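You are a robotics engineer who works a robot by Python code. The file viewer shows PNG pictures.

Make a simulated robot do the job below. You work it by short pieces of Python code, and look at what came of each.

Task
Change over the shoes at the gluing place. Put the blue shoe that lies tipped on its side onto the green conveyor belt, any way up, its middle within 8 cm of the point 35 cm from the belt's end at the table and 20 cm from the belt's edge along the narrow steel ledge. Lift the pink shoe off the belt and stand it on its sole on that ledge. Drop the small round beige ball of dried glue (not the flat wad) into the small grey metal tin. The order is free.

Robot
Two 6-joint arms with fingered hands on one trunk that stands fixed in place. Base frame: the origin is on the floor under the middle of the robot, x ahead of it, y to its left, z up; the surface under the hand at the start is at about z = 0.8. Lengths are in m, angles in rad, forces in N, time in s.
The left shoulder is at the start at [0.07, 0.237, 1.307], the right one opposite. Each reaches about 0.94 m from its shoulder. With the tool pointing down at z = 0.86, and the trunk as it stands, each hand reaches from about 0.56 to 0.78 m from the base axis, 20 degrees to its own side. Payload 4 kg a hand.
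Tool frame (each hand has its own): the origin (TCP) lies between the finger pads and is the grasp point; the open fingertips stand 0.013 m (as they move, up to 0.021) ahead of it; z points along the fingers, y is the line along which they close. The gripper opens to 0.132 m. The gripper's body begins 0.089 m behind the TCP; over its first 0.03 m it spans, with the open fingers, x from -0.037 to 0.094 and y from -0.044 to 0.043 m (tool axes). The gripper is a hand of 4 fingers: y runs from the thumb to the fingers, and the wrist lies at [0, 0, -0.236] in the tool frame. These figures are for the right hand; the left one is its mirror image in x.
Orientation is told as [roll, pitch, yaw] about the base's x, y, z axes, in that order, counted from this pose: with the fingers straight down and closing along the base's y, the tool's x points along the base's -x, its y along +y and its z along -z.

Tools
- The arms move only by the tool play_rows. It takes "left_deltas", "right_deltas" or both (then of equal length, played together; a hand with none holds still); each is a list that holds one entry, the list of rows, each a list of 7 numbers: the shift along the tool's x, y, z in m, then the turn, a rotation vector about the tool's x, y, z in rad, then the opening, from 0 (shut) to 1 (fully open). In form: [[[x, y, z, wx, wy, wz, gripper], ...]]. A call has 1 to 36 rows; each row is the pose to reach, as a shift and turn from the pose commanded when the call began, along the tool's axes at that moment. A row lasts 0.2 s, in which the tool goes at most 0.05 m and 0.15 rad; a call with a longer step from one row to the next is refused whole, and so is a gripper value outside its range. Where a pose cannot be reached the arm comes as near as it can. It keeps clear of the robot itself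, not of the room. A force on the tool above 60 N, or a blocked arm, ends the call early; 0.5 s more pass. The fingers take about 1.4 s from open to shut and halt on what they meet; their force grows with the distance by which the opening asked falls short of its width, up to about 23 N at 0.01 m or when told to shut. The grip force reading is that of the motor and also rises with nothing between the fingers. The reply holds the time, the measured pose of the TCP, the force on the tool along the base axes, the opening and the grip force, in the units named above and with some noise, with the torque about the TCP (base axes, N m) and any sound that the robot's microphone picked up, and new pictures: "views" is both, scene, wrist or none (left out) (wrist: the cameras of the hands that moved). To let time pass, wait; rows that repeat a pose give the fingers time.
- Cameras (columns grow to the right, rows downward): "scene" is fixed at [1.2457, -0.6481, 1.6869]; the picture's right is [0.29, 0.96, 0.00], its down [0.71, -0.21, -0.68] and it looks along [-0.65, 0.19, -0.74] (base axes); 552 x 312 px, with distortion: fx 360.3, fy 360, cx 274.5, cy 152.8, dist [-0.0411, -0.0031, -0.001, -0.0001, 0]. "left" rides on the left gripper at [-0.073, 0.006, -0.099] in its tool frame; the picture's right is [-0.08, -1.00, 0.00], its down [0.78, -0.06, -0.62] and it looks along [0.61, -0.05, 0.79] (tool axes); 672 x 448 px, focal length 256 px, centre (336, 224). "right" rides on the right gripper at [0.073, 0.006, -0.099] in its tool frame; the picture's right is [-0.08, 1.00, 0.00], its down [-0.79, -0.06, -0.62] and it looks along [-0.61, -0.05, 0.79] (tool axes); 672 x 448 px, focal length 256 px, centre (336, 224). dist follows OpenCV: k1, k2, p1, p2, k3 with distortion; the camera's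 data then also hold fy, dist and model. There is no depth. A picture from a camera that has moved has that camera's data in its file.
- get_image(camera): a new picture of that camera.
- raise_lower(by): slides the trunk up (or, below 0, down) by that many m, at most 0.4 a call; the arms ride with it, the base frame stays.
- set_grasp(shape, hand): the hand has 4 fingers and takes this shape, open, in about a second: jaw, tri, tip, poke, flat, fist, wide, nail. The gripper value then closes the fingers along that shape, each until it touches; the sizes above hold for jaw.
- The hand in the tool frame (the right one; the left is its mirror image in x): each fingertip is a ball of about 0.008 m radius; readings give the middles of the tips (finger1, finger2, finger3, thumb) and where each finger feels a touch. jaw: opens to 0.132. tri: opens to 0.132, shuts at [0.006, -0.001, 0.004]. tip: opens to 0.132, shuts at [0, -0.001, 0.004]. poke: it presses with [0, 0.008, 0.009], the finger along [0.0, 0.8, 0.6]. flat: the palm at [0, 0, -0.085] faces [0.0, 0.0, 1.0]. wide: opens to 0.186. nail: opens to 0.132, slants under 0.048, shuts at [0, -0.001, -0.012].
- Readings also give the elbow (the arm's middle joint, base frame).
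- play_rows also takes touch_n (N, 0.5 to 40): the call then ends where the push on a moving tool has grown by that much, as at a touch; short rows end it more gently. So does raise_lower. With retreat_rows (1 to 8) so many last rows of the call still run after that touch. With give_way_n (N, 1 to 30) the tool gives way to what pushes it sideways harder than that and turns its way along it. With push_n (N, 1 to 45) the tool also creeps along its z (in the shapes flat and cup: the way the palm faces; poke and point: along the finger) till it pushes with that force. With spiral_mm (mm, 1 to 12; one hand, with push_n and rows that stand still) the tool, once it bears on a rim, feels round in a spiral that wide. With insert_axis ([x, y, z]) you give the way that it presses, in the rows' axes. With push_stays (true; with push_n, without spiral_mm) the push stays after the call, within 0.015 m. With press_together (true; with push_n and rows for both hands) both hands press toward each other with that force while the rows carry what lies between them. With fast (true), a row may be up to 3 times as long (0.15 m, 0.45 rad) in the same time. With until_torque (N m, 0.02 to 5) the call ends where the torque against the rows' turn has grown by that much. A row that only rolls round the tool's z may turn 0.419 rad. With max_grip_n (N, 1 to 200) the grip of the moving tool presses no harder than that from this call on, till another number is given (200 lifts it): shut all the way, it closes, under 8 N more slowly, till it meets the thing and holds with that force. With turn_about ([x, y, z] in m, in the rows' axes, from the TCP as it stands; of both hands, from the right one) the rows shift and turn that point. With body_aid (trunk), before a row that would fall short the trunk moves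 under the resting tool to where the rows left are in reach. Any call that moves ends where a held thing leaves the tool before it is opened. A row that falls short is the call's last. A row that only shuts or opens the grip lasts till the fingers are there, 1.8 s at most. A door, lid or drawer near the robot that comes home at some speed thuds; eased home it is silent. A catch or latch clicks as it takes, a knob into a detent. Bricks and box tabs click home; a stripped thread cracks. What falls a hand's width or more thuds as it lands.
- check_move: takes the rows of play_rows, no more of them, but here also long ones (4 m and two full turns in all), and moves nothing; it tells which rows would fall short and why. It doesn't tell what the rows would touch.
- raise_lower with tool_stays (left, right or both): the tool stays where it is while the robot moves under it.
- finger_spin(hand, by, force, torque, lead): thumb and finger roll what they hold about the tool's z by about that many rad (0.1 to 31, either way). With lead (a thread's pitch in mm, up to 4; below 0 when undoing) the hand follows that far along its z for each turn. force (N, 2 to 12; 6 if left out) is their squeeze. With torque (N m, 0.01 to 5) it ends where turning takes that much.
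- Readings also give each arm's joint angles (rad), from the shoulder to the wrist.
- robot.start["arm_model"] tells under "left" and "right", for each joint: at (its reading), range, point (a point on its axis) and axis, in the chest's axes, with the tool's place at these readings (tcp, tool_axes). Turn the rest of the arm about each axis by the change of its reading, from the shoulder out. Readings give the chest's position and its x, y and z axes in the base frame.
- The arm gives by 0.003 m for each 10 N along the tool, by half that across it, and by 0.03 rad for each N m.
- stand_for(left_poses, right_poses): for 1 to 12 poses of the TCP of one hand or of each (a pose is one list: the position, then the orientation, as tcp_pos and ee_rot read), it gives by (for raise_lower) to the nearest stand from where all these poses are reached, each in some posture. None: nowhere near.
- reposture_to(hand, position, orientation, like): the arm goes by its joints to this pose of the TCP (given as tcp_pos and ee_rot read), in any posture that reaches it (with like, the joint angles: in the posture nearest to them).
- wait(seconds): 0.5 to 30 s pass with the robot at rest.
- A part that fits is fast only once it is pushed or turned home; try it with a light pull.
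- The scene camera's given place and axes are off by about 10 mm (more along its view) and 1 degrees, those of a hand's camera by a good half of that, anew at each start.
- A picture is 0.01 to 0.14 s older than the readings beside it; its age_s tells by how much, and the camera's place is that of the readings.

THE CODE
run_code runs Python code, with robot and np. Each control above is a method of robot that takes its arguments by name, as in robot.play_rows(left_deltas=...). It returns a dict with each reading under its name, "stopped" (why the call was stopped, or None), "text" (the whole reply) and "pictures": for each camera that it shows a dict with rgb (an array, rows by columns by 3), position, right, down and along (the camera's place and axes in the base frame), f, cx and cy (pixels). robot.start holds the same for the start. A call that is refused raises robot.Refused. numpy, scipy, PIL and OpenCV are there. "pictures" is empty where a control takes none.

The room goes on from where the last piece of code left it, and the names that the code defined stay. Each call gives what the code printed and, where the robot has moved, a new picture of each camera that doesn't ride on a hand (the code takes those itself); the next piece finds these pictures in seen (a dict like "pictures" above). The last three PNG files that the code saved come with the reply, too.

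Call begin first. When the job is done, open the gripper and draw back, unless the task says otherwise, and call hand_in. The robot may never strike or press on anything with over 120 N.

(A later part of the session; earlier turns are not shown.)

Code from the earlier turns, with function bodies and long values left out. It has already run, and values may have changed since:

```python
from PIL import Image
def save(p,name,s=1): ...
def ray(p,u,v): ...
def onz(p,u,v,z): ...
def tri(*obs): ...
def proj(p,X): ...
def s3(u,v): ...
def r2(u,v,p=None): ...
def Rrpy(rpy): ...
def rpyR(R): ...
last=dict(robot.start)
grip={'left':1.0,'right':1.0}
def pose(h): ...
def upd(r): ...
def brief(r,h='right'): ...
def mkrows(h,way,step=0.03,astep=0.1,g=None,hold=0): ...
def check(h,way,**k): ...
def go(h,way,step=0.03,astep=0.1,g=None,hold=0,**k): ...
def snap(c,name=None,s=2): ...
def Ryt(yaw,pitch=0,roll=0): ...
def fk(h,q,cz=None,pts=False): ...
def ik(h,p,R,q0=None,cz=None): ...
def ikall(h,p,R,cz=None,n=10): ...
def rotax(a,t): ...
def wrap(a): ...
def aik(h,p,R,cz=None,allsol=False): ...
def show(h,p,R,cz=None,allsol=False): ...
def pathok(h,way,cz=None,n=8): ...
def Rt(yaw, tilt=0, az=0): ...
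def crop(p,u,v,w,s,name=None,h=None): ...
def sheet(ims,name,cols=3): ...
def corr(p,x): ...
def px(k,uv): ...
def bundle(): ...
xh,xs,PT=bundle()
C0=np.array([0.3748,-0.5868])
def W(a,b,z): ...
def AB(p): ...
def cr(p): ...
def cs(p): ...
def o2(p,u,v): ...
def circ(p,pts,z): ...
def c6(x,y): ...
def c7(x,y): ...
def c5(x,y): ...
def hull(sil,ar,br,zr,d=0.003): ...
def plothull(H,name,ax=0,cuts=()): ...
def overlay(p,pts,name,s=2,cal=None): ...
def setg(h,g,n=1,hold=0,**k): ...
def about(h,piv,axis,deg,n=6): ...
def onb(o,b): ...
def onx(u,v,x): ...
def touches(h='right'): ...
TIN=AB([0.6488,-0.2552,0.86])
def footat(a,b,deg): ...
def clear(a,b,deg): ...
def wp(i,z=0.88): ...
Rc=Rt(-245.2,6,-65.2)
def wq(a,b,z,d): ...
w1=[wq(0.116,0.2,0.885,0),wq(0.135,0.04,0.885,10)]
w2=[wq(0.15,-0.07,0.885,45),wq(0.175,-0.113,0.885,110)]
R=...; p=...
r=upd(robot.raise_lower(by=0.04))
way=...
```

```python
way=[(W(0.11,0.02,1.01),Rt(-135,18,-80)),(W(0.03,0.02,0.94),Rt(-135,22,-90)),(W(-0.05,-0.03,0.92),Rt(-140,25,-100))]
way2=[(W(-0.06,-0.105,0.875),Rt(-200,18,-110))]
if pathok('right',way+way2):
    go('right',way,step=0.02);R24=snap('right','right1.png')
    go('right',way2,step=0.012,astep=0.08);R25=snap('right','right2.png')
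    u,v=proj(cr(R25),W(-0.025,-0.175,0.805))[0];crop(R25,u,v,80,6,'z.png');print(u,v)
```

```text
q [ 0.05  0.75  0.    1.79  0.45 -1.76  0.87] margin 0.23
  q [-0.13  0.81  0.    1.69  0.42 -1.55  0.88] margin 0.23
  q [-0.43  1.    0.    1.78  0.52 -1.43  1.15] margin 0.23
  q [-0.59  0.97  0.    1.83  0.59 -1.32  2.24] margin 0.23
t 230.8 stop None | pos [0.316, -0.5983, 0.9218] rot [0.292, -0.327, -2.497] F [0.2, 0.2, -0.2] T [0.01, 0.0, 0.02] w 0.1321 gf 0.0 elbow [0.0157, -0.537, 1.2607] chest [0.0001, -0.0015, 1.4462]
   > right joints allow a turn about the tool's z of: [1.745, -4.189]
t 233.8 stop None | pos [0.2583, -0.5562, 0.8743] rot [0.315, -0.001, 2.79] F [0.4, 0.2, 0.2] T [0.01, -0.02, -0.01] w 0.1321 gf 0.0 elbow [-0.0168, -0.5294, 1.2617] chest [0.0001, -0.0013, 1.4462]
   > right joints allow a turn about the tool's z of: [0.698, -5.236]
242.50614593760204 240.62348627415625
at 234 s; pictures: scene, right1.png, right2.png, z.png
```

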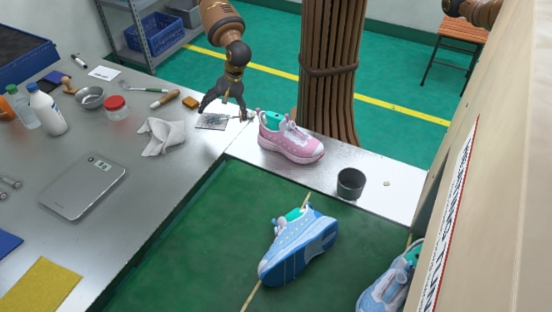

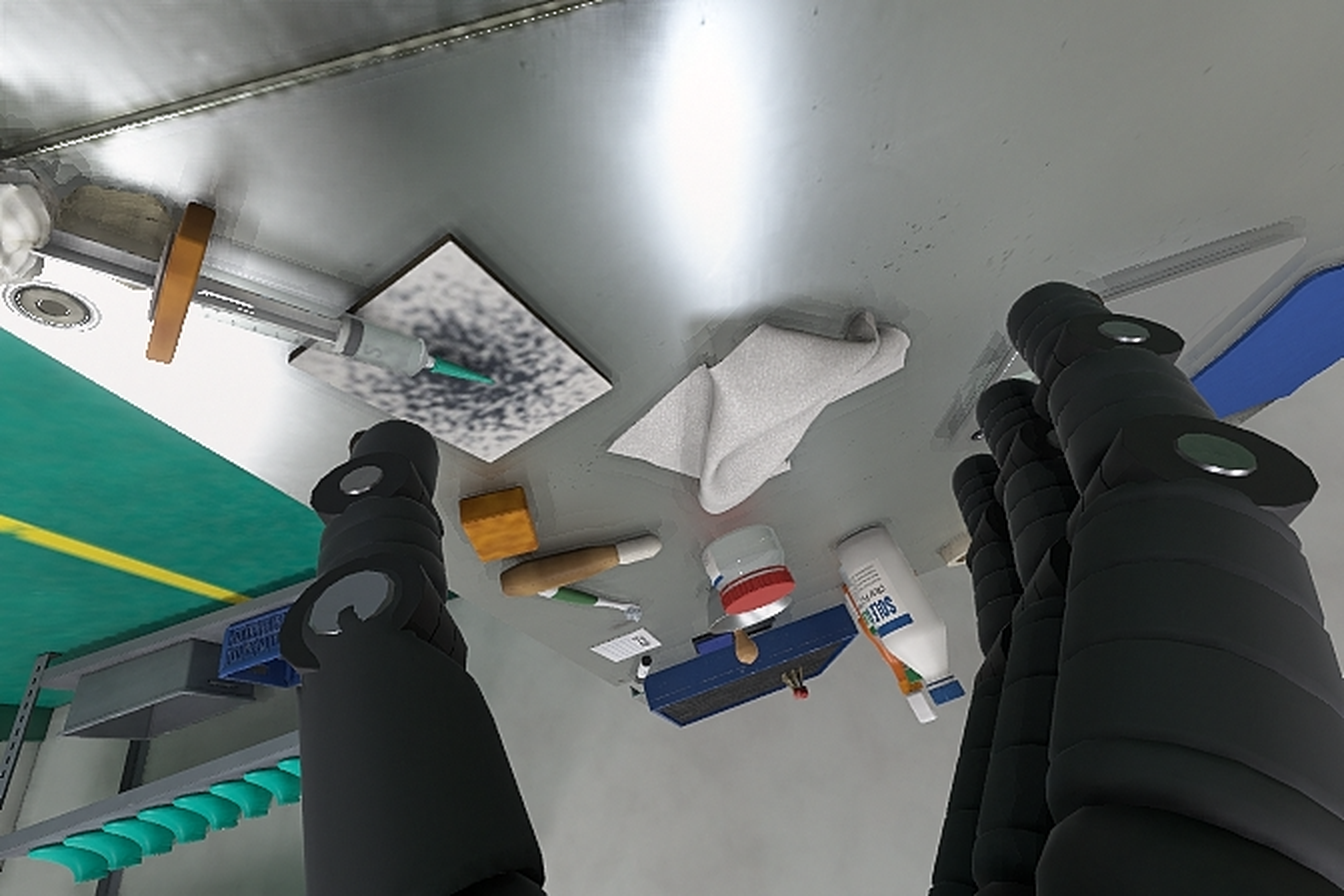

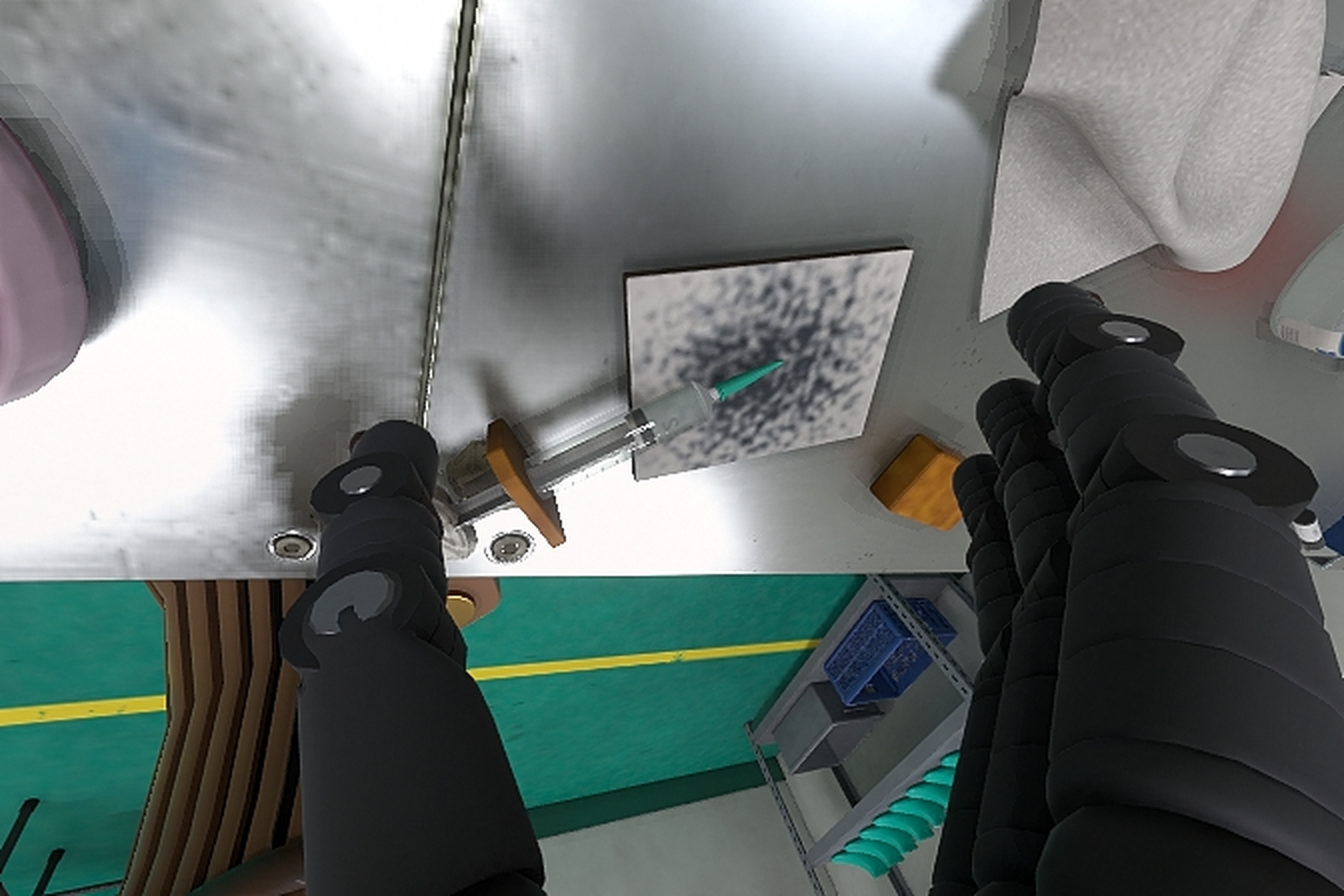

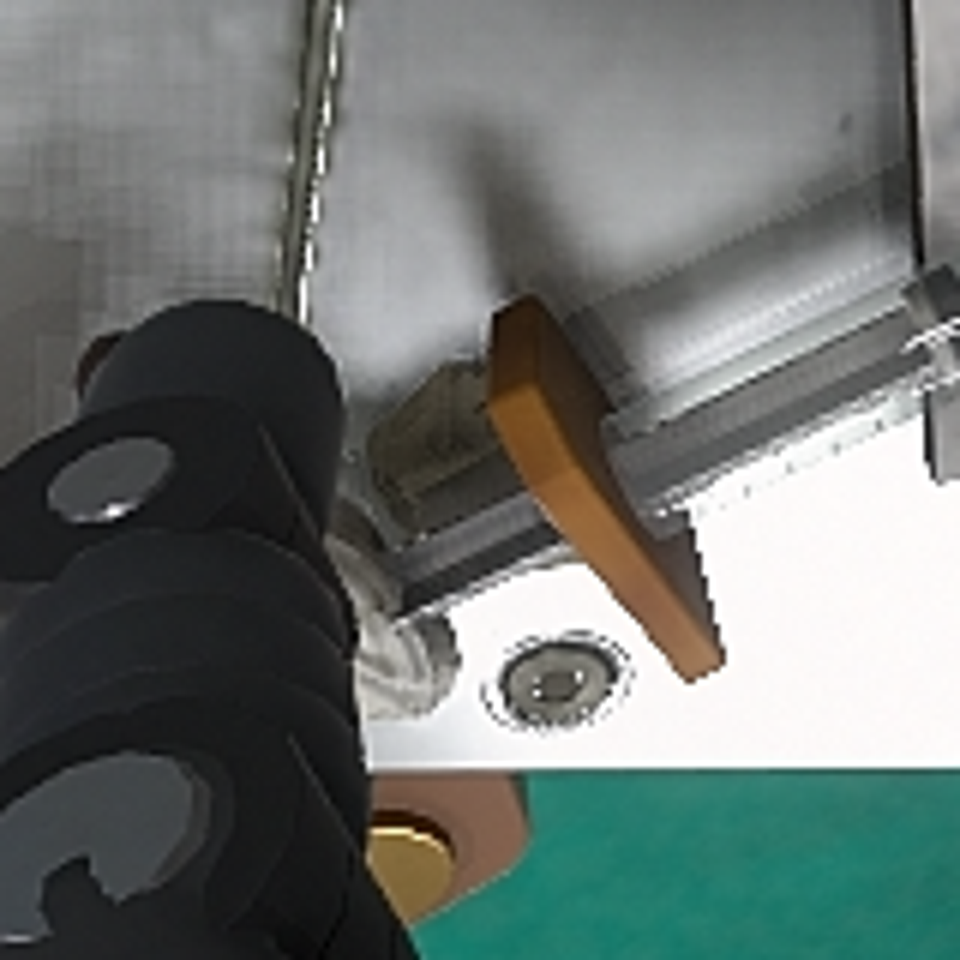

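```python
way=[(W(-0.05,-0.03,0.92),Rt(-140,25,-100)),(W(0.03,0.02,0.94),Rt(-135,22,-90)),(W(0.11,0.02,1.01),Rt(-135,18,-80))]
if pathok('right',way): go('right',way,step=0.02)
way=[(W(0.25,-0.03,1.02),Rt(-60,12,-30)),(W(0.42,-0.10,0.97),Rt(30,8,20))]
if pathok('right',way): go('right',way,step=0.025)
r=upd(robot.set_grasp(shape='nail',hand='right'));grip['right']=1.0;brief(r);print(r['right_fingertips'])
setg('right',0.3,1,1)
R26=snap('right','right1.png')
for cz in (1.447,1.38,1.32):
    for yaw in (45,20):
        show('right',W(0.521,-0.118,0.81),Rt(yaw),cz);show('right',W(0.521,-0.118,0.90),Rt(yaw),cz)
```

```text
q [-0.43  1.    0.    1.79  0.52 -1.43  1.15] margin 0.57
  q [-0.13  0.81  0.    1.69  0.42 -1.55  0.88] margin 0.45
  q [ 0.05  0.75  0.    1.79  0.45 -1.76  0.87] margin 0.24
t 238.7 stop None | pos [0.4681, -0.5238, 1.0112] rot [0.258, -0.181, -2.376] F [0.6, -1.1, -0.3] T [-0.01, -0.03, -0.01] w 0.1321 gf 0.1 elbow [0.1171, -0.4767, 1.186] chest [0.0003, -0.0013, 1.4462]
   > right joints allow a turn about the tool's z of: [2.094, -3.84]
  q [ 0.2   0.43  0.    1.83  0.34 -1.83 -0.45] margin 0.18
  q [ 0.39 -0.02  0.    1.5   0.03 -1.76 -2.08] margin 0.18
t 245.0 stop None | pos [0.6007, -0.2155, 0.9685] rot [-0.03, -0.137, 0.528] F [-0.6, -0.2, -0.1] T [0.01, 0.03, -0.02] w 0.1321 gf 0.0 elbow [0.2341, -0.2299, 1.1269] chest [0.0001, -0.0015, 1.4462]
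   > right joints allow a turn about the tool's z of: [5.061, -0.873]
t 245.9 stop None | pos [0.6006, -0.2154, 0.9684] rot [-0.028, -0.137, 0.526] F [-0.2, 0.5, 0.9] T [-0.01, 0.01, -0.01] w 0.1321 gf 0.1 elbow [0.2341, -0.2299, 1.1269] chest [0.0003, -0.0012, 1.4462]
[[0.0229, 0.1012, -0.0118], [0.0, 0.074, 0.0059], [-0.023, 0.1002, -0.0099], [-0.001, -0.0759, 0.0042]]
t 248.6 stop None | pos [0.6006, -0.2154, 0.9684] rot [-0.028, -0.137, 0.526] F [-0.3, -0.4, 0.3] T [-0.01, 0.0, -0.02] w 0.0399 gf 0.0 elbow [0.2341, -0.2299, 1.1269] chest [0.0002, -0.0013, 1.4462]
   > right joints allow a turn about the tool's z of: [5.061, -0.873]
   tips [[0.0228, 0.0985, -0.0081], [-0.0001, 0.0279, -0.0108], [-0.0226, 0.0992, -0.0092], [-0.0001, -0.0297, -0.0116]]
[ 0.66  -0.135  0.81 ] [ 0.  0. 45.] 1.447 []
[ 0.66  -0.135  0.9  ] [ 0.  0. 45.] 1.447 [([0.71, -0.16, 0.0, 0.76, -0.12, -1.48, -2.24], 0.24)]
[ 0.66  -0.135  0.81 ] [ 0.  0. 20.] 1.447 []
[ 0.66  -0.135  0.9  ] [ 0.  0. 20.] 1.447 [([0.71, -0.16, 0.0, 0.76, -0.12, -1.48, -1.8], 0.24)]
[ 0.66  -0.135  0.81 ] [ 0.  0. 45.] 1.38 [([0.74, -0.16, 0.0, 0.63, -0.12, -1.38, -2.23], 0.24)]
[ 0.66  -0.135  0.9  ] [ 0.  0. 45.] 1.38 [([0.69, -0.18, 0.0, 0.99, -0.14, -1.69, -2.26], 0.22)]
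[ 0.66  -0.135  0.81 ] [ 0.  0. 20.] 1.38 [([0.74, -0.16, 0.0, 0.63, -0.12, -1.38, -1.79], 0.24)]
[ 0.66  -0.135  0.9  ] [ 0.  0. 20.] 1.38 [([0.69, -0.18, 0.0, 0.99, -0.14, -1.69, -1.82], 0.22)]
[ 0.66  -0.135  0.81 ] [ 0.  0. 45.] 1.32 [([0.69, -0.17, 0.0, 0.9, -0.13, -1.6, -2.25], 0.23)]
[ 0.66  -0.135  0.9  ] [ 0.  0. 45.] 1.32 [([0.71, -0.19, 0.0, 1.13, -0.15, -1.84, -2.27], 0.16)]
[ 0.66  -0.135  0.81 ] [ 0.  0. 20.] 1.32 [([0.69, -0.17, 0.0, 0.9, -0.13, -1.6, -1.81], 0.23)]
[ 0.66  -0.135  0.9  ] [ 0.  0. 20.] 1.32 [([0.71, -0.19, 0.0, 1.13, -0.15, -1.84, -1.83], 0.16)]
at 249 s; pictures: scene, right1.png
```

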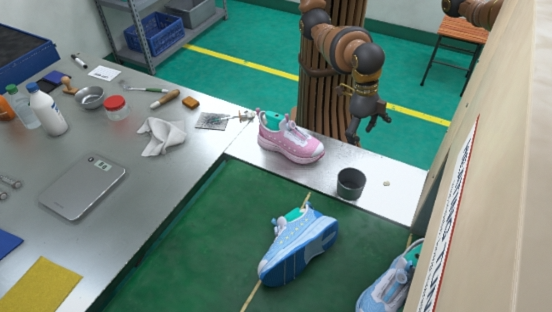

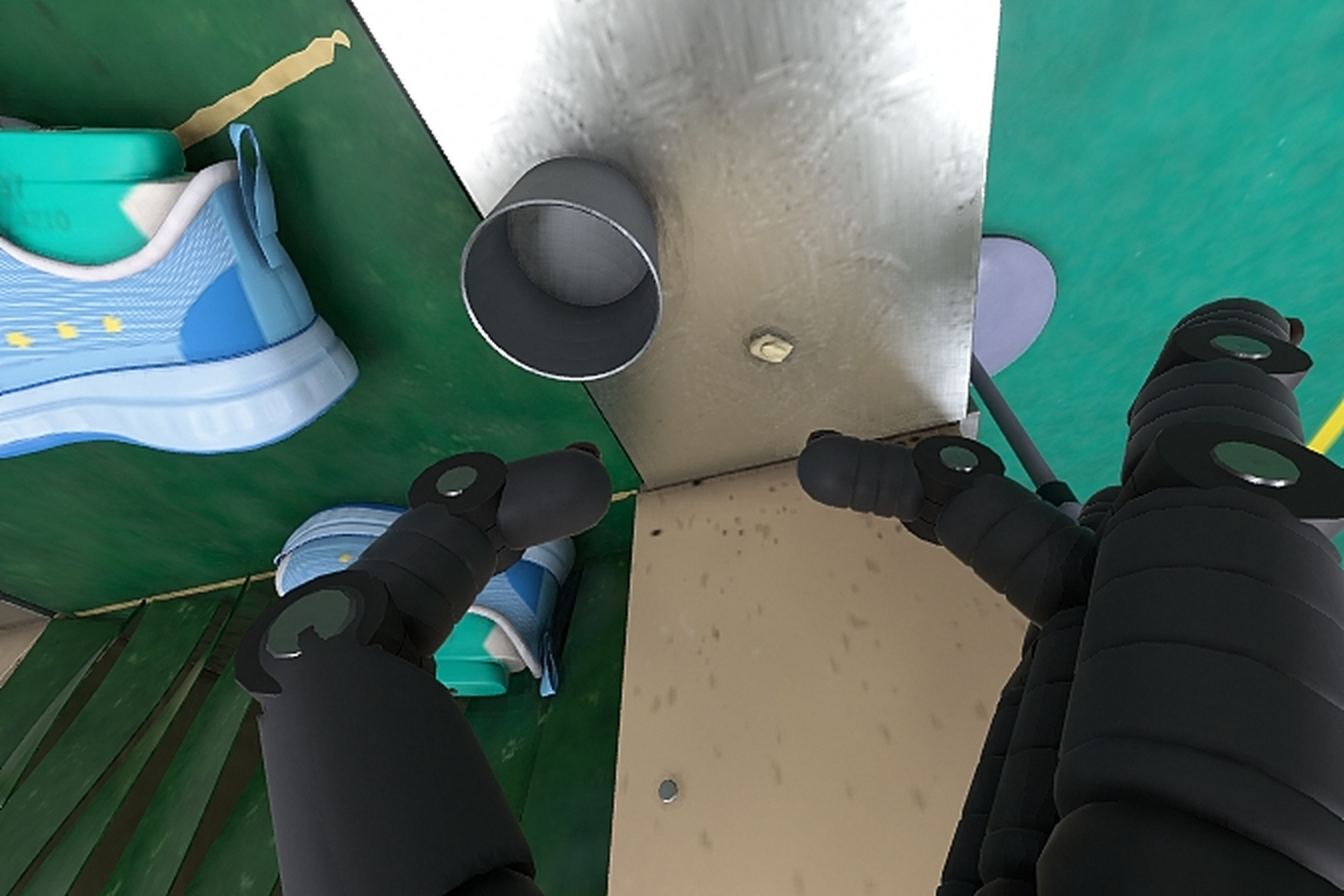

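```python
r=upd(robot.raise_lower(by=-0.10,tool_stays='right'));brief(r)
way=[(W(0.50,-0.125,0.93),Rt(45)),(W(0.505,-0.12,0.86),Rt(45))]
check('right',way+[(W(0.521,-0.118,0.80),Rt(45))])
if pathok('right',way): go('right',way,step=0.012,touch_n=5)
R27=snap('right','right1.png')
u,v=proj(cr(R27),PT['lump'])[0];crop(R27,u,v,45,10,'z.png');print(u,v)
```

```text
t 250.8 stop None | pos [0.6003, -0.2154, 0.9682] rot [-0.028, -0.137, 0.526] F [0.6, 0.0, -0.2] T [0.02, 0.0, 0.03] w 0.0396 gf 0.2 elbow [0.2631, -0.2267, 1.0416] chest [0.0006, -0.0003, 1.3464]
every row is in reach
right fingertips at the last pose, as now bent (base frame): [[0.571, -0.079, 0.813], [0.641, -0.116, 0.812], [0.607, -0.05, 0.81], [0.682, -0.157, 0.813]]
  q [ 0.65 -0.19  0.    1.25 -0.16 -1.9  -2.29] margin 0.01
  q [ 0.64 -0.17  0.    1.06 -0.14 -1.71 -2.27] margin 0.01
t 257.6 stop None | pos [0.6478, -0.1467, 0.8617] rot [0.0, -0.004, 0.784] F [-0.3, -0.6, 0.5] T [0.0, 0.04, 0.04] w 0.0396 gf 0.1 elbow [0.3051, -0.1792, 1.0831] chest [0.0006, -0.0002, 1.3464]
   > right joints allow a turn about the tool's z of: [5.236, -0.698]
347.1012096463898 186.79150193935715
at 258 s; pictures: scene, right1.png, z.png
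```

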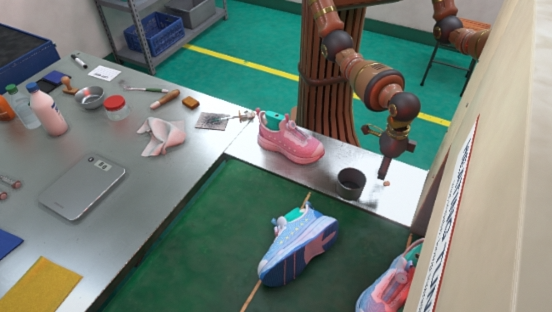

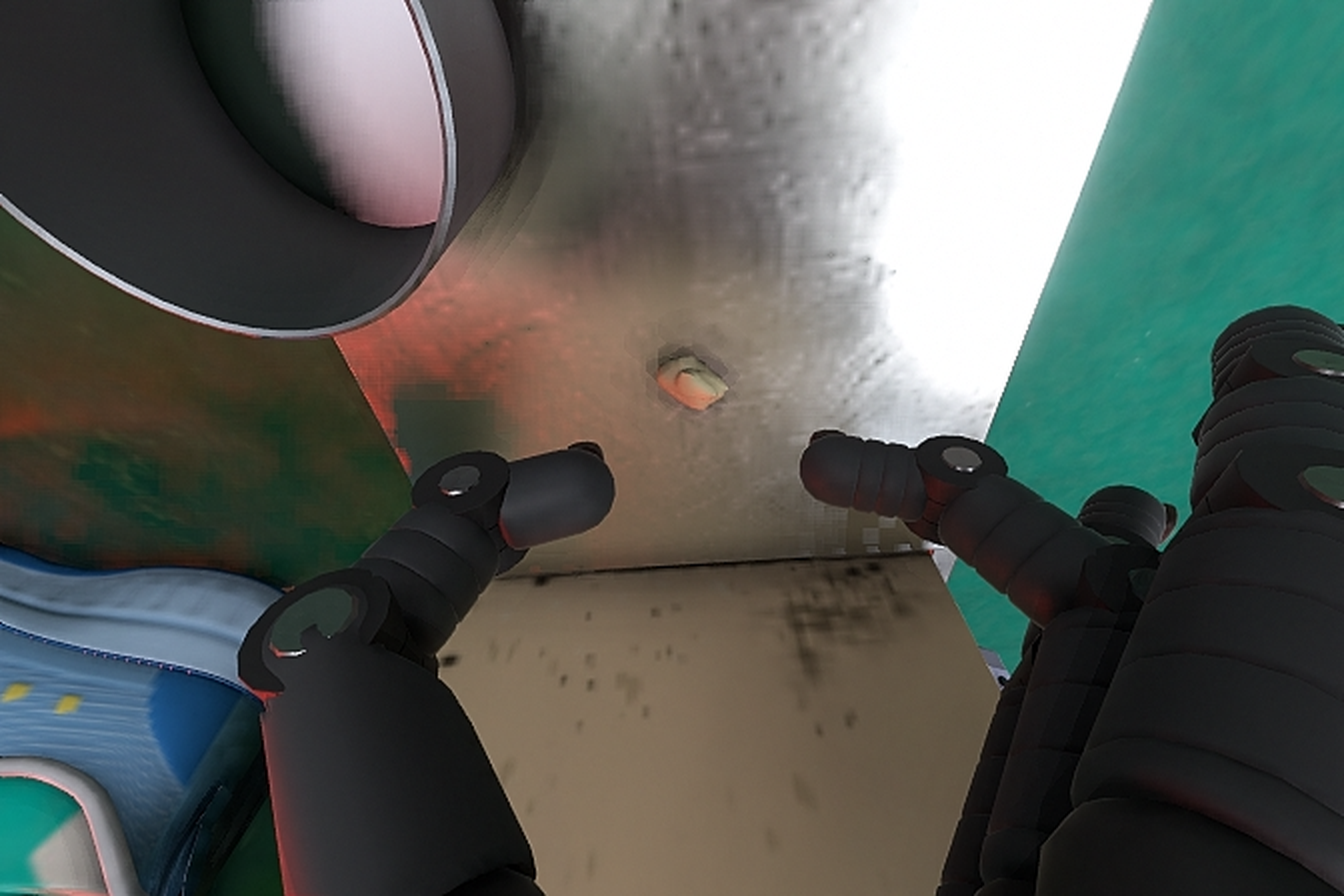

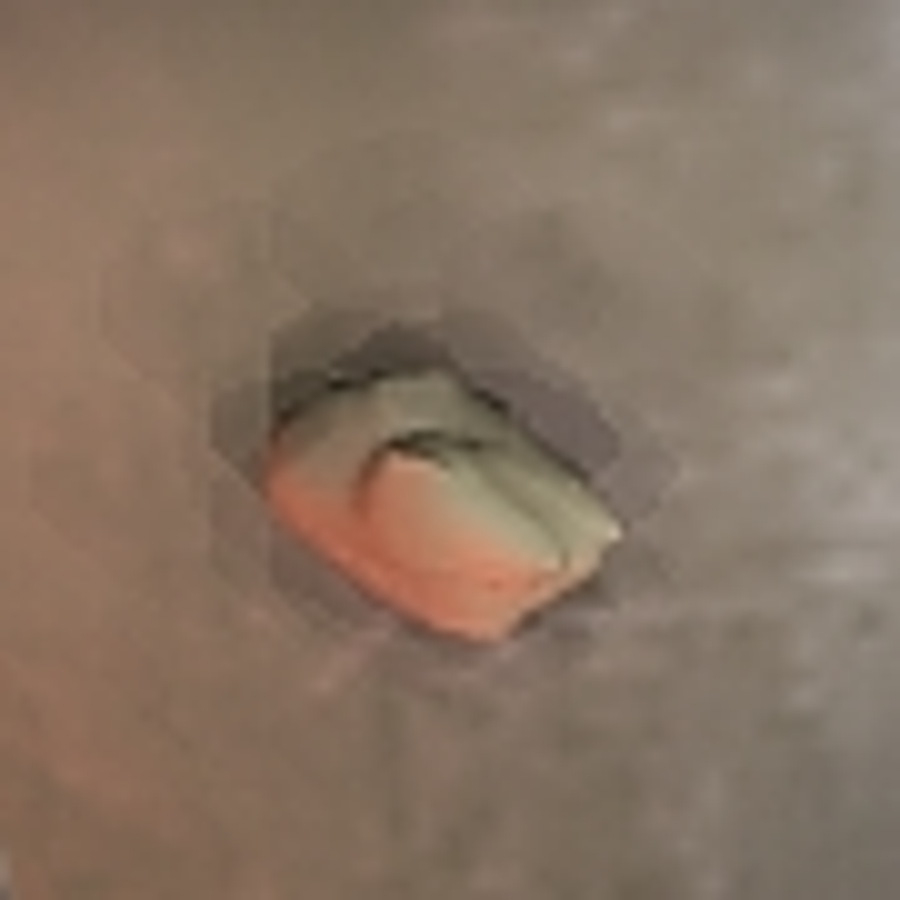

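```python
def c27(x,y): return (cr(R27),302+(x+.5)/10-.5,141+(y+.5)/10-.5)
for n,(a,b,c) in {'A':((622,530),(340,220),(555,408)),'B':((495,642),(290,299),(500,528)),'C':((265,490),(128,258),(280,495)),'D':((435,370),(205,170),(362,370)),'top':((395,457),(185,238),(338,465))}.items():
    X,_=tri(c27(*a),c6(*b),c7(*c));print(n,AB(X),_,AB(onz(*c27(*a),0.805)))
O=np.array([AB(onz(*c27(*uv),0.805))[:2] for uv in [(435,370),(520,435),(622,530),(590,572),(495,642),(420,620),(330,555),(265,490),(285,420),(350,392)]])
print(O,(O.min(0)+O.max(0))/2)
for yaw in range(-45,136,15):
    y=AB(np.r_[C0+Ryt(yaw)[:2,1],0])[:2];print(yaw,y,round(np.ptp(O@y),4))
```

```text
A [ 0.5256 -0.1295  0.8042] [0.0017, 0.001, 0.0009] [ 0.5271 -0.1297  0.805 ]
B [ 0.5315 -0.1205  0.8083] [0.0017, 0.0015, 0.0009] [ 0.5358 -0.1205  0.805 ]
C [ 0.5186 -0.1051  0.8068] [0.0019, 0.0011, 0.0012] [ 0.5218 -0.1052  0.805 ]
D [ 0.5127 -0.1171  0.8035] [0.0015, 0.0011, 0.0009] [ 0.5135 -0.1174  0.805 ]
top [ 0.5124 -0.114   0.8152] [0.0015, 0.001, 0.0007] [ 0.52   -0.1143  0.805 ]
[[ 0.5135 -0.1174]
 [ 0.5189 -0.1229]
 [ 0.5271 -0.1297]
 [ 0.5304 -0.1274]
 [ 0.5358 -0.1205]
 [ 0.5334 -0.1152]
 [ 0.5275 -0.1092]
 [ 0.5218 -0.1052]
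 [ 0.5165 -0.1071]
 [ 0.5147 -0.1116]] [ 0.5247 -0.1175]
-45 [ 1. -0.] 0.0222
-30 [ 0.9659 -0.2588] 0.0226
-15 [ 0.866 -0.5  ] 0.0234
0 [ 0.7071 -0.7071] 0.0242
15 [ 0.5   -0.866] 0.0249
30 [ 0.2588 -0.9659] 0.0251
45 [-0. -1.] 0.0245
60 [-0.2588 -0.9659] 0.0224
75 [-0.5   -0.866] 0.0186
90 [-0.7071 -0.7071] 0.0157
105 [-0.866 -0.5  ] 0.0183
120 [-0.9659 -0.2588] 0.0207
135 [-1. -0.] 0.0222
at 258 s; pictures: none, as the robot has not moved
```

```python
Rb=Rt(80);pb=W(0.5228,-0.118,0.80)
way=[(pb+[0,0,0.06],Rb),(pb+[0,0,0.025],Rb)]
if pathok('right',way):
    go('right',way[:1],step=0.01,astep=0.08,g=0.23)
    go('right',way[1:],step=0.005,touch_n=3,hold=2)
print(last['right_fingertips']);touches()
R28=snap('right','right1.png')
p,R=pose('right');tp=[p+R@np.array(t) for t in last['right_fingertips']]
pts=[tp[1],tp[3],np.r_[tp[1][:2],0.805],np.r_[tp[3][:2],0.805],np.r_[pb[:2],0.805]]
overlay(R28,pts,'z.png',3)
Image.open('z.png').crop((700,400,1400,900)).resize((1400,1000),Image.BICUBIC).save('z.png')
```

```text
q [ 0.69 -0.18  0.    0.96 -0.14 -1.66 -2.86] margin 0.14
  q [ 0.7  -0.17  0.    0.85 -0.13 -1.56 -2.85] margin 0.14
t 259.7 stop None | pos [0.6602, -0.133, 0.8586] rot [-0.001, -0.003, 1.4] F [0.7, -0.2, -0.1] T [0.02, -0.01, -0.01] w 0.0288 gf 0.0 elbow [0.3183, -0.172, 1.0989] chest [0.0008, -0.0001, 1.3463]
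   > right joints allow a turn about the tool's z of: [5.76, 0.0]
t 261.6 stop None | pos [0.6616, -0.1324, 0.8249] rot [0.0, -0.001, 1.399] F [-0.8, -0.4, 0.2] T [0.02, -0.01, -0.04] w 0.0288 gf 0.1 elbow [0.3238, -0.1763, 1.0971] chest [0.0006, -0.0002, 1.3463]
   > right joints allow a turn about the tool's z of: [5.76, -0.175]
[[0.0224, 0.1026, -0.0114], [-0.0006, 0.0228, -0.0111], [-0.0232, 0.1026, -0.0115], [-0.0002, -0.0246, -0.0118]]
   tips AB [[0.447, -0.189, 0.836], [0.511, -0.137, 0.836], [0.484, -0.216, 0.836], [0.538, -0.099, 0.837]]
at 262 s; pictures: scene, right1.png, z.png
```

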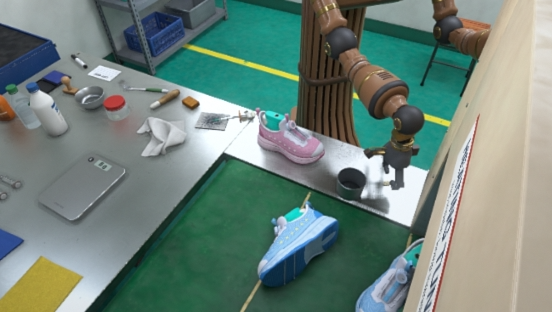

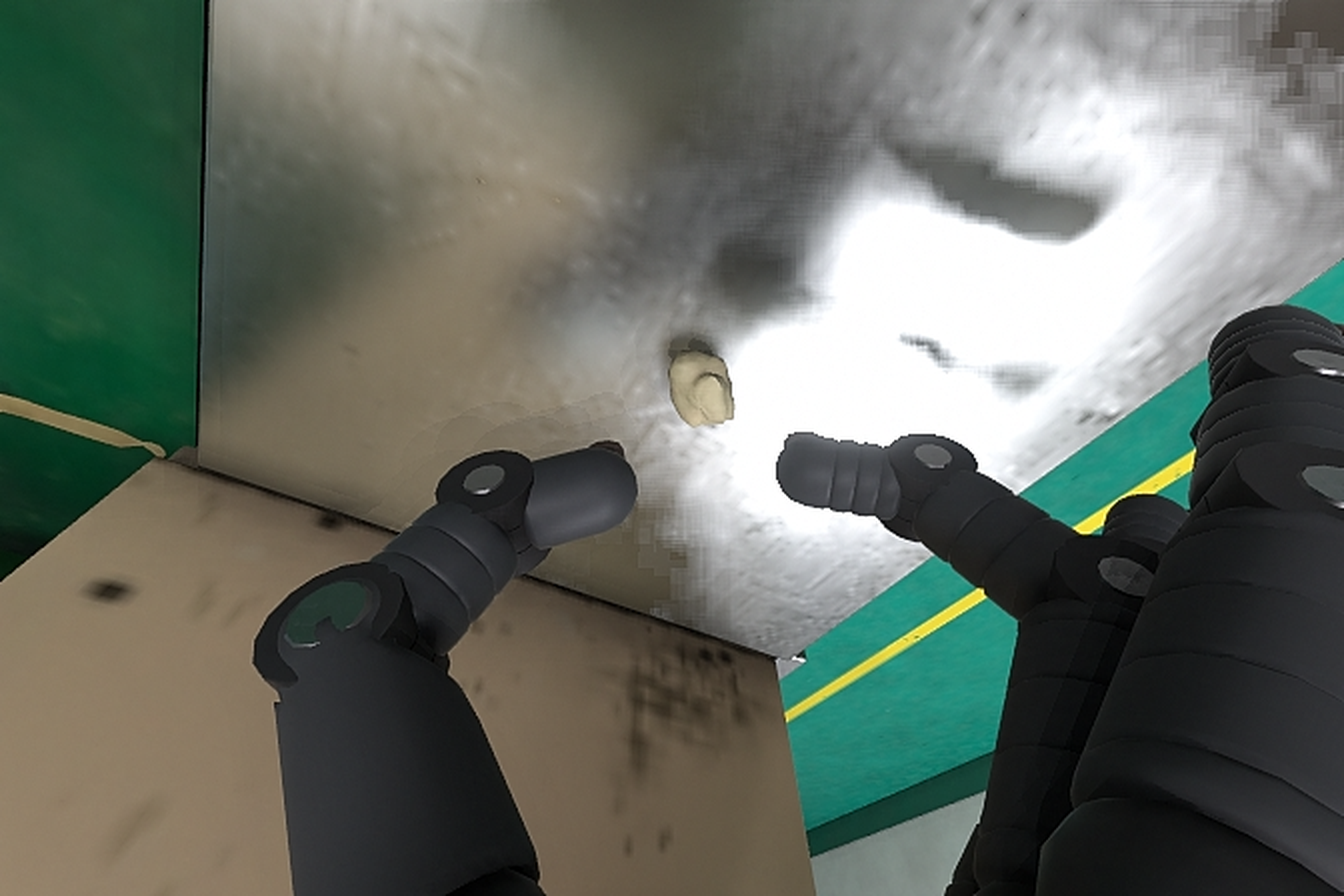

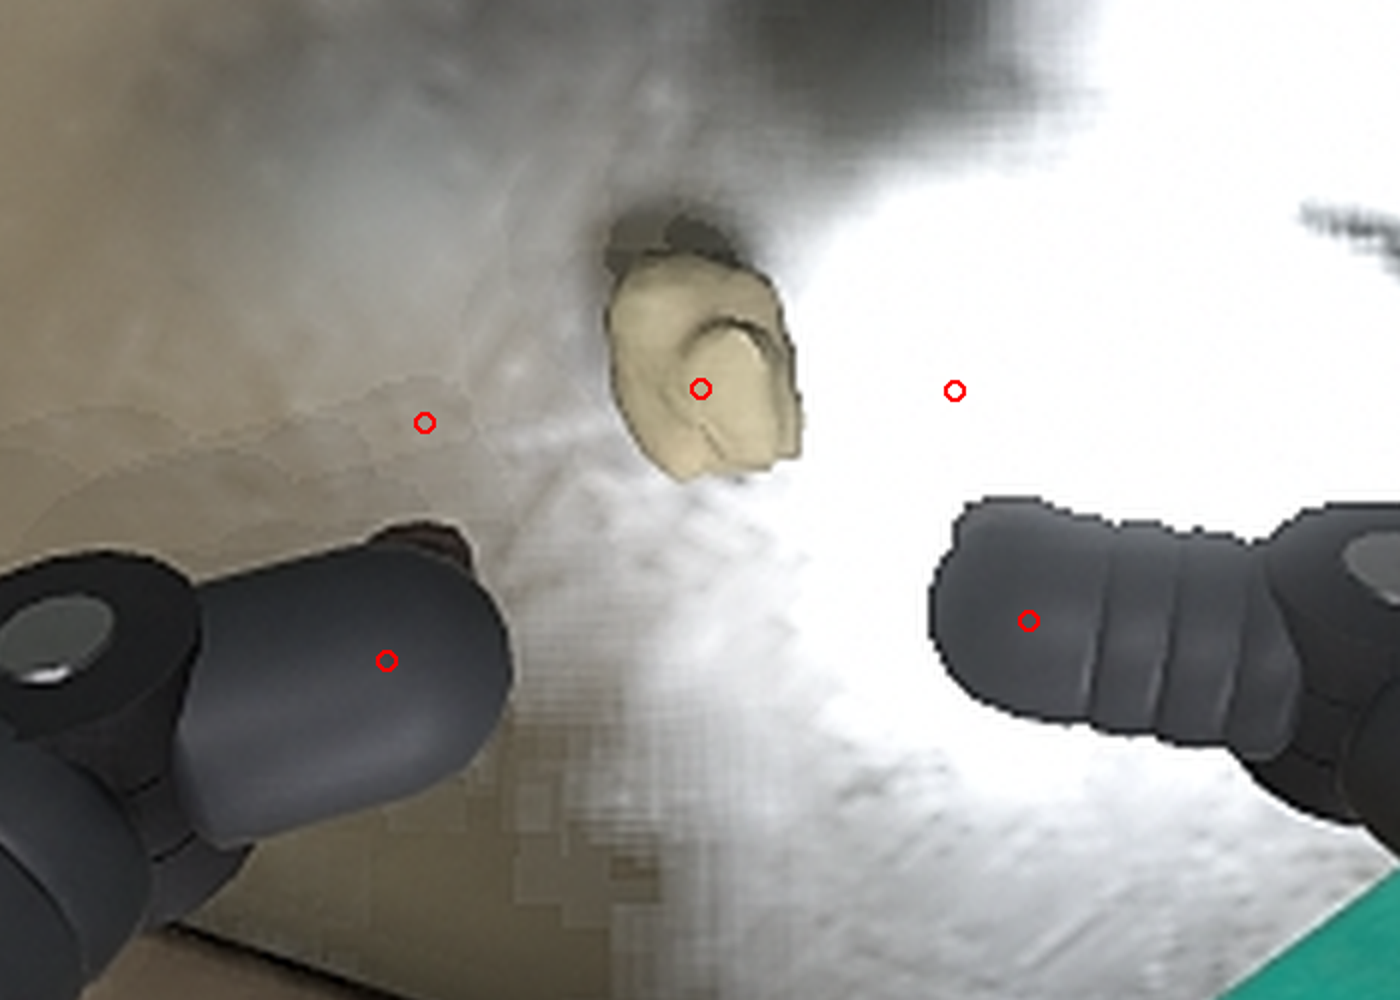

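```python
p,R=pose('right');q=p+R@np.array([0.003,0.001,0]);q[2]=0.803
r=go('right',[(np.r_[q[:2],0.82],Rb),(q,Rb)],step=0.004,touch_n=3)
g=grip['right']
r=upd(robot.play_rows(right_deltas=[[[0,0,0,0,0,0,g]]*6],push_n=3));brief(r);print(r['right_fingertips'],r.get('right_mean force'));touches()
R29=snap('right');crop(R29,352,225,110,6,'z.png',70)
```

```text
t 263.4 stop None | pos [0.6591, -0.1373, 0.8037] rot [0.001, 0.006, 1.393] F [-0.6, -0.2, 0.4] T [0.03, -0.01, 0.01] w 0.0288 gf 0.1 elbow [0.3242, -0.1795, 1.0985] chest [0.0007, -0.0002, 1.3464]
   > right joints allow a turn about the tool's z of: [5.76, -0.175]
t 265.1 stop None | pos [0.6599, -0.1362, 0.7972] rot [-0.001, 0.006, 1.393] F [-0.4, 0.2, 1.4] T [-0.03, -0.03, 0.02] w 0.0293 gf 0.0 elbow [0.3261, -0.1769, 1.105] chest [0.0004, -0.0002, 1.3464]
   > right_touch: [-, [-0.0021, 0.0174, -0.0026], -, [-0.0005, -0.0256, -0.0027]]
   > right joints allow a turn about the tool's z of: [5.76, -0.175]
[[0.0224, 0.1026, -0.0114], [-0.0006, 0.0228, -0.0111], [-0.0232, 0.1026, -0.0115], [0.0001, -0.0251, -0.013]] [0.28, -0.03, 0.29]
   tips AB [[0.443, -0.189, 0.809], [0.508, -0.136, 0.808], [0.481, -0.215, 0.808], [0.535, -0.096, 0.81]]
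   touch AB [None, [0.512, -0.133, 0.8], None, [0.535, -0.096, 0.8]]
at 265 s; pictures: scene, z.png
```

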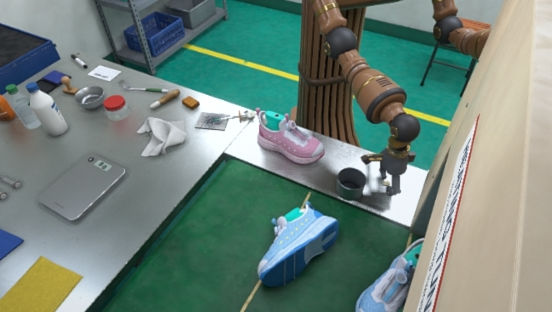

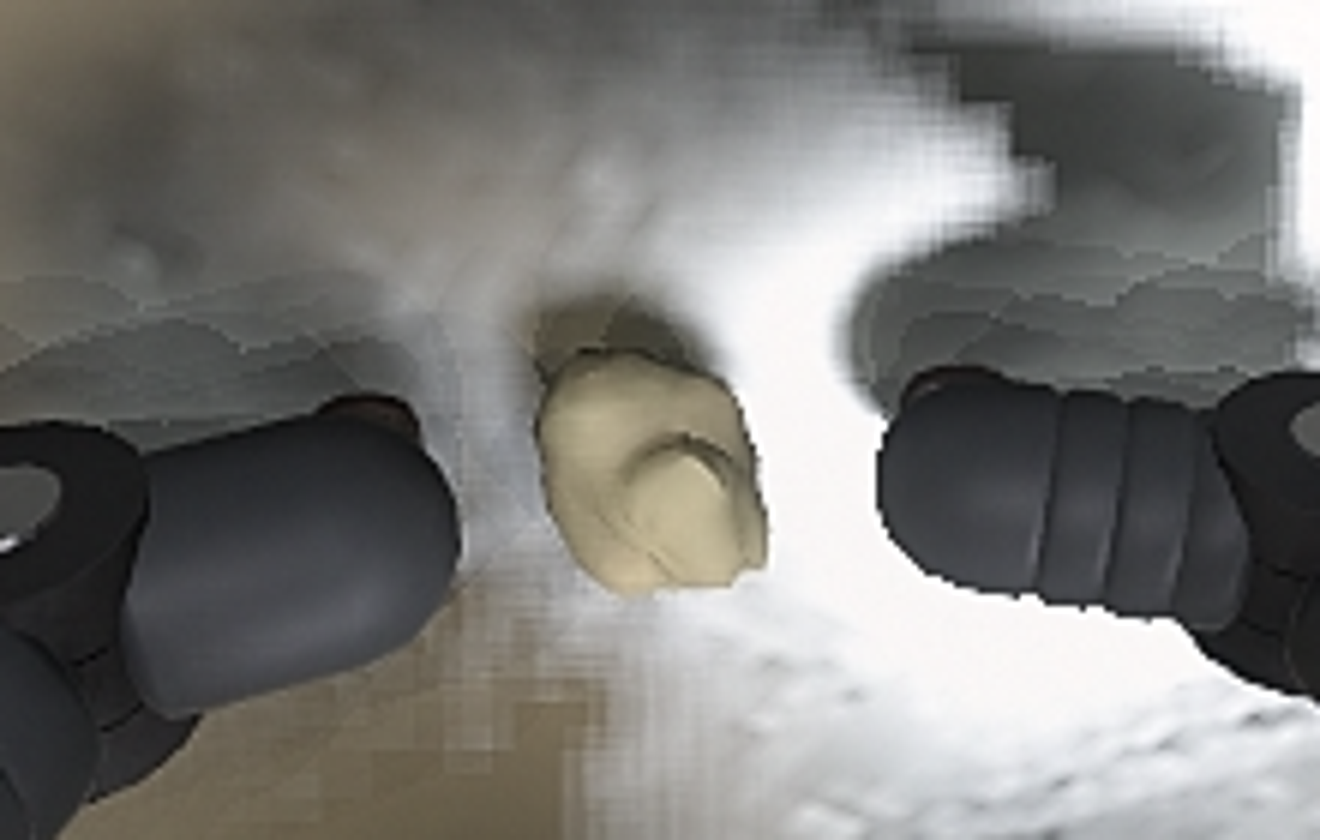

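```python
r=upd(robot.play_rows(right_deltas=[[[0,0,0,0,0,0,0.0]]*4],push_n=3,max_grip_n=5));grip['right']=0.0;brief(r);print(r['right_fingertips']);touches()
A=snap('right')
p,R=pose('right')
r=go('right',[(p+[0,0,0.024],R)],step=0.006,hold=3);touches()
B=snap('right')
sheet([crop(x,352,225,80,4.5,None,70) for x in (A,B)],'z.png',2)
```

```text
t 266.6 stop None | pos [0.6598, -0.1358, 0.7968] rot [0.003, 0.006, 1.393] F [-1.0, -0.1, 4.7] T [0.03, 0.27, 0.02] w 0.0123 gf 4.9 elbow [0.3284, -0.1786, 1.1035] chest [0.0003, -0.0002, 1.3464]
   > right_touch: [[0.0227, 0.1, -0.0033], [-0.0006, 0.0058, -0.0105], [-0.0238, 0.1006, -0.0036], [0.0003, -0.0095, -0.0089]]
   > right joints allow a turn about the tool's z of: [5.76, -0.175]
[[0.0228, 0.1003, -0.0102], [0.0003, 0.0107, -0.0115], [-0.0229, 0.1004, -0.01], [0.0003, -0.0167, -0.0127]]
   tips AB [[0.445, -0.187, 0.807], [0.514, -0.126, 0.808], [0.482, -0.213, 0.807], [0.53, -0.104, 0.809]]
   touch AB [[0.445, -0.187, 0.801], [0.518, -0.122, 0.807], [0.483, -0.214, 0.801], [0.526, -0.109, 0.806]]
t 268.4 stop None | pos [0.6605, -0.1368, 0.8195] rot [0.001, 0.006, 1.393] F [-1.0, -0.4, -0.5] T [-0.01, -0.04, -0.01] w 0.0086 gf 5.4 elbow [0.3234, -0.1768, 1.0999] chest [0.0006, -0.0002, 1.3464]
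   > right_touch: [-, [-0.0016, 0.0046, -0.0076], -, [-0.0023, -0.0108, -0.0053]]
   > right joints allow a turn about the tool's z of: [5.76, -0.175]
   tips AB [[0.454, -0.17, 0.818], [0.514, -0.124, 0.831], [0.49, -0.2, 0.819], [0.53, -0.103, 0.831]]
   touch AB [None, [0.519, -0.121, 0.827], None, [0.528, -0.109, 0.825]]
at 268 s; pictures: scene, z.png
```

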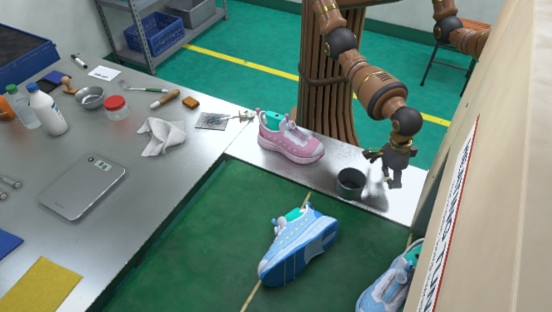

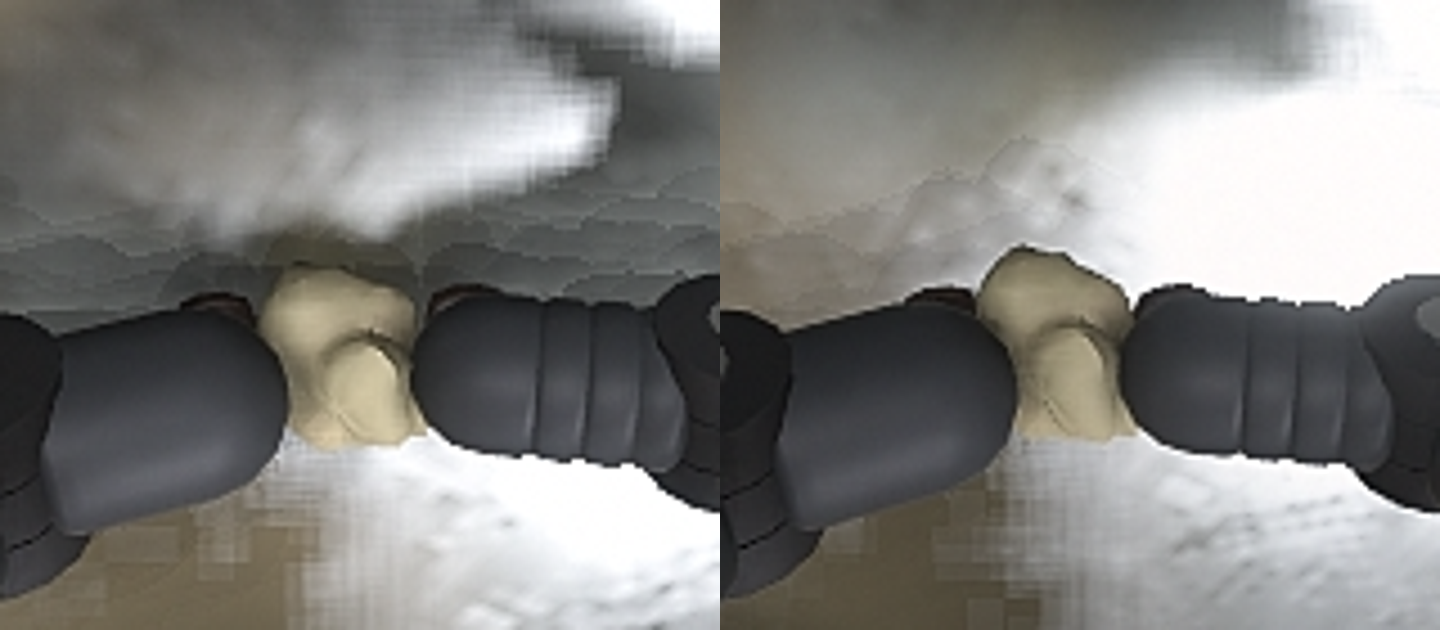

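```python
r=upd(robot.wait(seconds=3));brief(r);touches()
Cc=snap('right')
sheet([crop(x,352,225,80,4.5,None,70) for x in (B,Cc)],'z.png',2)
print(TIN, circ(R26,[(461,278),(555,199),(662,300),(575,380),(490,220),(630,230),(500,355)],0.86))
```

```text
t 271.4 stop None | pos [0.6606, -0.1368, 0.8195] rot [0.001, 0.006, 1.393] F [-0.2, 0.3, 0.8] T [-0.01, -0.02, 0.0] w 0.0086 gf 5.2 elbow [0.3234, -0.1768, 1.0999] chest [0.0006, -0.0002, 1.3464]
   > right_touch: [-, [-0.0011, 0.0059, -0.0077], -, [-0.0017, -0.0095, -0.0046]]
   tips AB [[0.454, -0.17, 0.818], [0.514, -0.124, 0.831], [0.49, -0.199, 0.819], [0.53, -0.103, 0.831]]
   touch AB [None, [0.518, -0.122, 0.827], None, [0.527, -0.109, 0.824]]
[ 0.4282 -0.0407  0.86  ] (array([ 0.6505, -0.2545]), np.float64(0.04230709878907028))
at 271 s; pictures: scene, z.png
```

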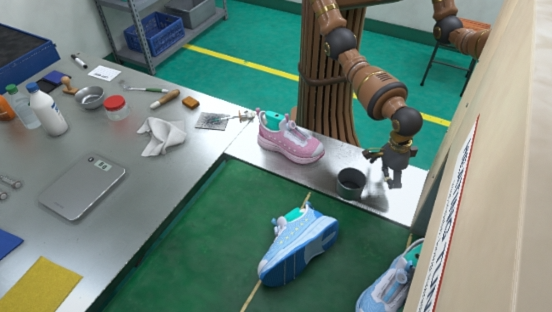

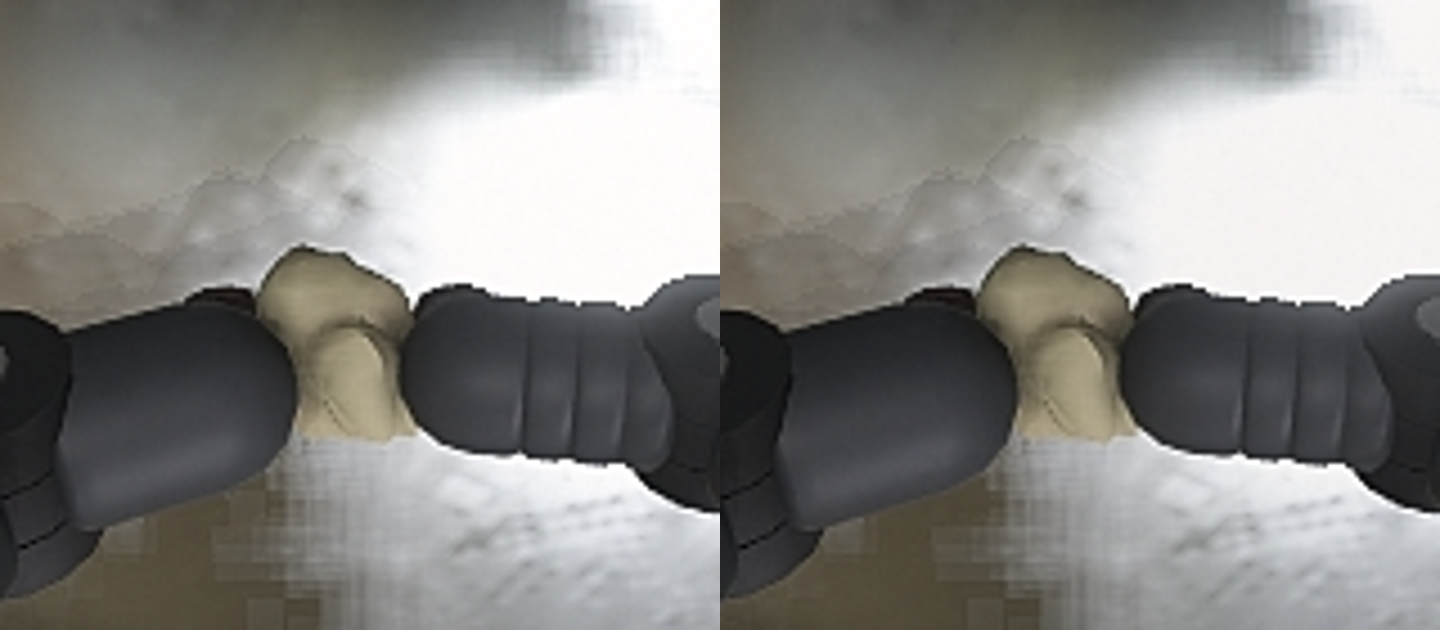

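```python
p,R=pose('right')
tin=np.array([0.6495,-0.255,0.878])
way=[(np.r_[p[:2],0.878],Rb),(tin,Rt(72))]
if pathok('right',way): r=go('right',way,step=0.008,astep=0.05,hold=1);touches()
R30=snap('right','right1.png')
```

```text
q [ 0.69 -0.18  0.    1.02 -0.14 -1.72 -2.87] margin 0.13
  q [ 0.64  0.03  0.    1.14  0.03 -1.77 -2.84] margin 0.13
t 276.6 stop None | pos [0.6487, -0.2551, 0.8761] rot [0.002, -0.004, 1.256] F [-0.8, 0.1, 0.2] T [0.01, 0.0, 0.01] w 0.0085 gf 5.4 elbow [0.3084, -0.247, 1.0784] chest [0.0006, -0.0001, 1.3464]
   > right_touch: [-, [-0.0005, 0.0056, -0.0086], -, [-0.0039, -0.0104, -0.0053]]
   > right joints allow a turn about the tool's z of: [5.76, -0.175]
   tips AB [[0.37, -0.103, 0.875], [0.423, -0.05, 0.887], [0.41, -0.128, 0.876], [0.435, -0.026, 0.889]]
   touch AB [None, [0.426, -0.046, 0.885], None, [0.436, -0.033, 0.881]]
at 277 s; pictures: scene, right1.png
```

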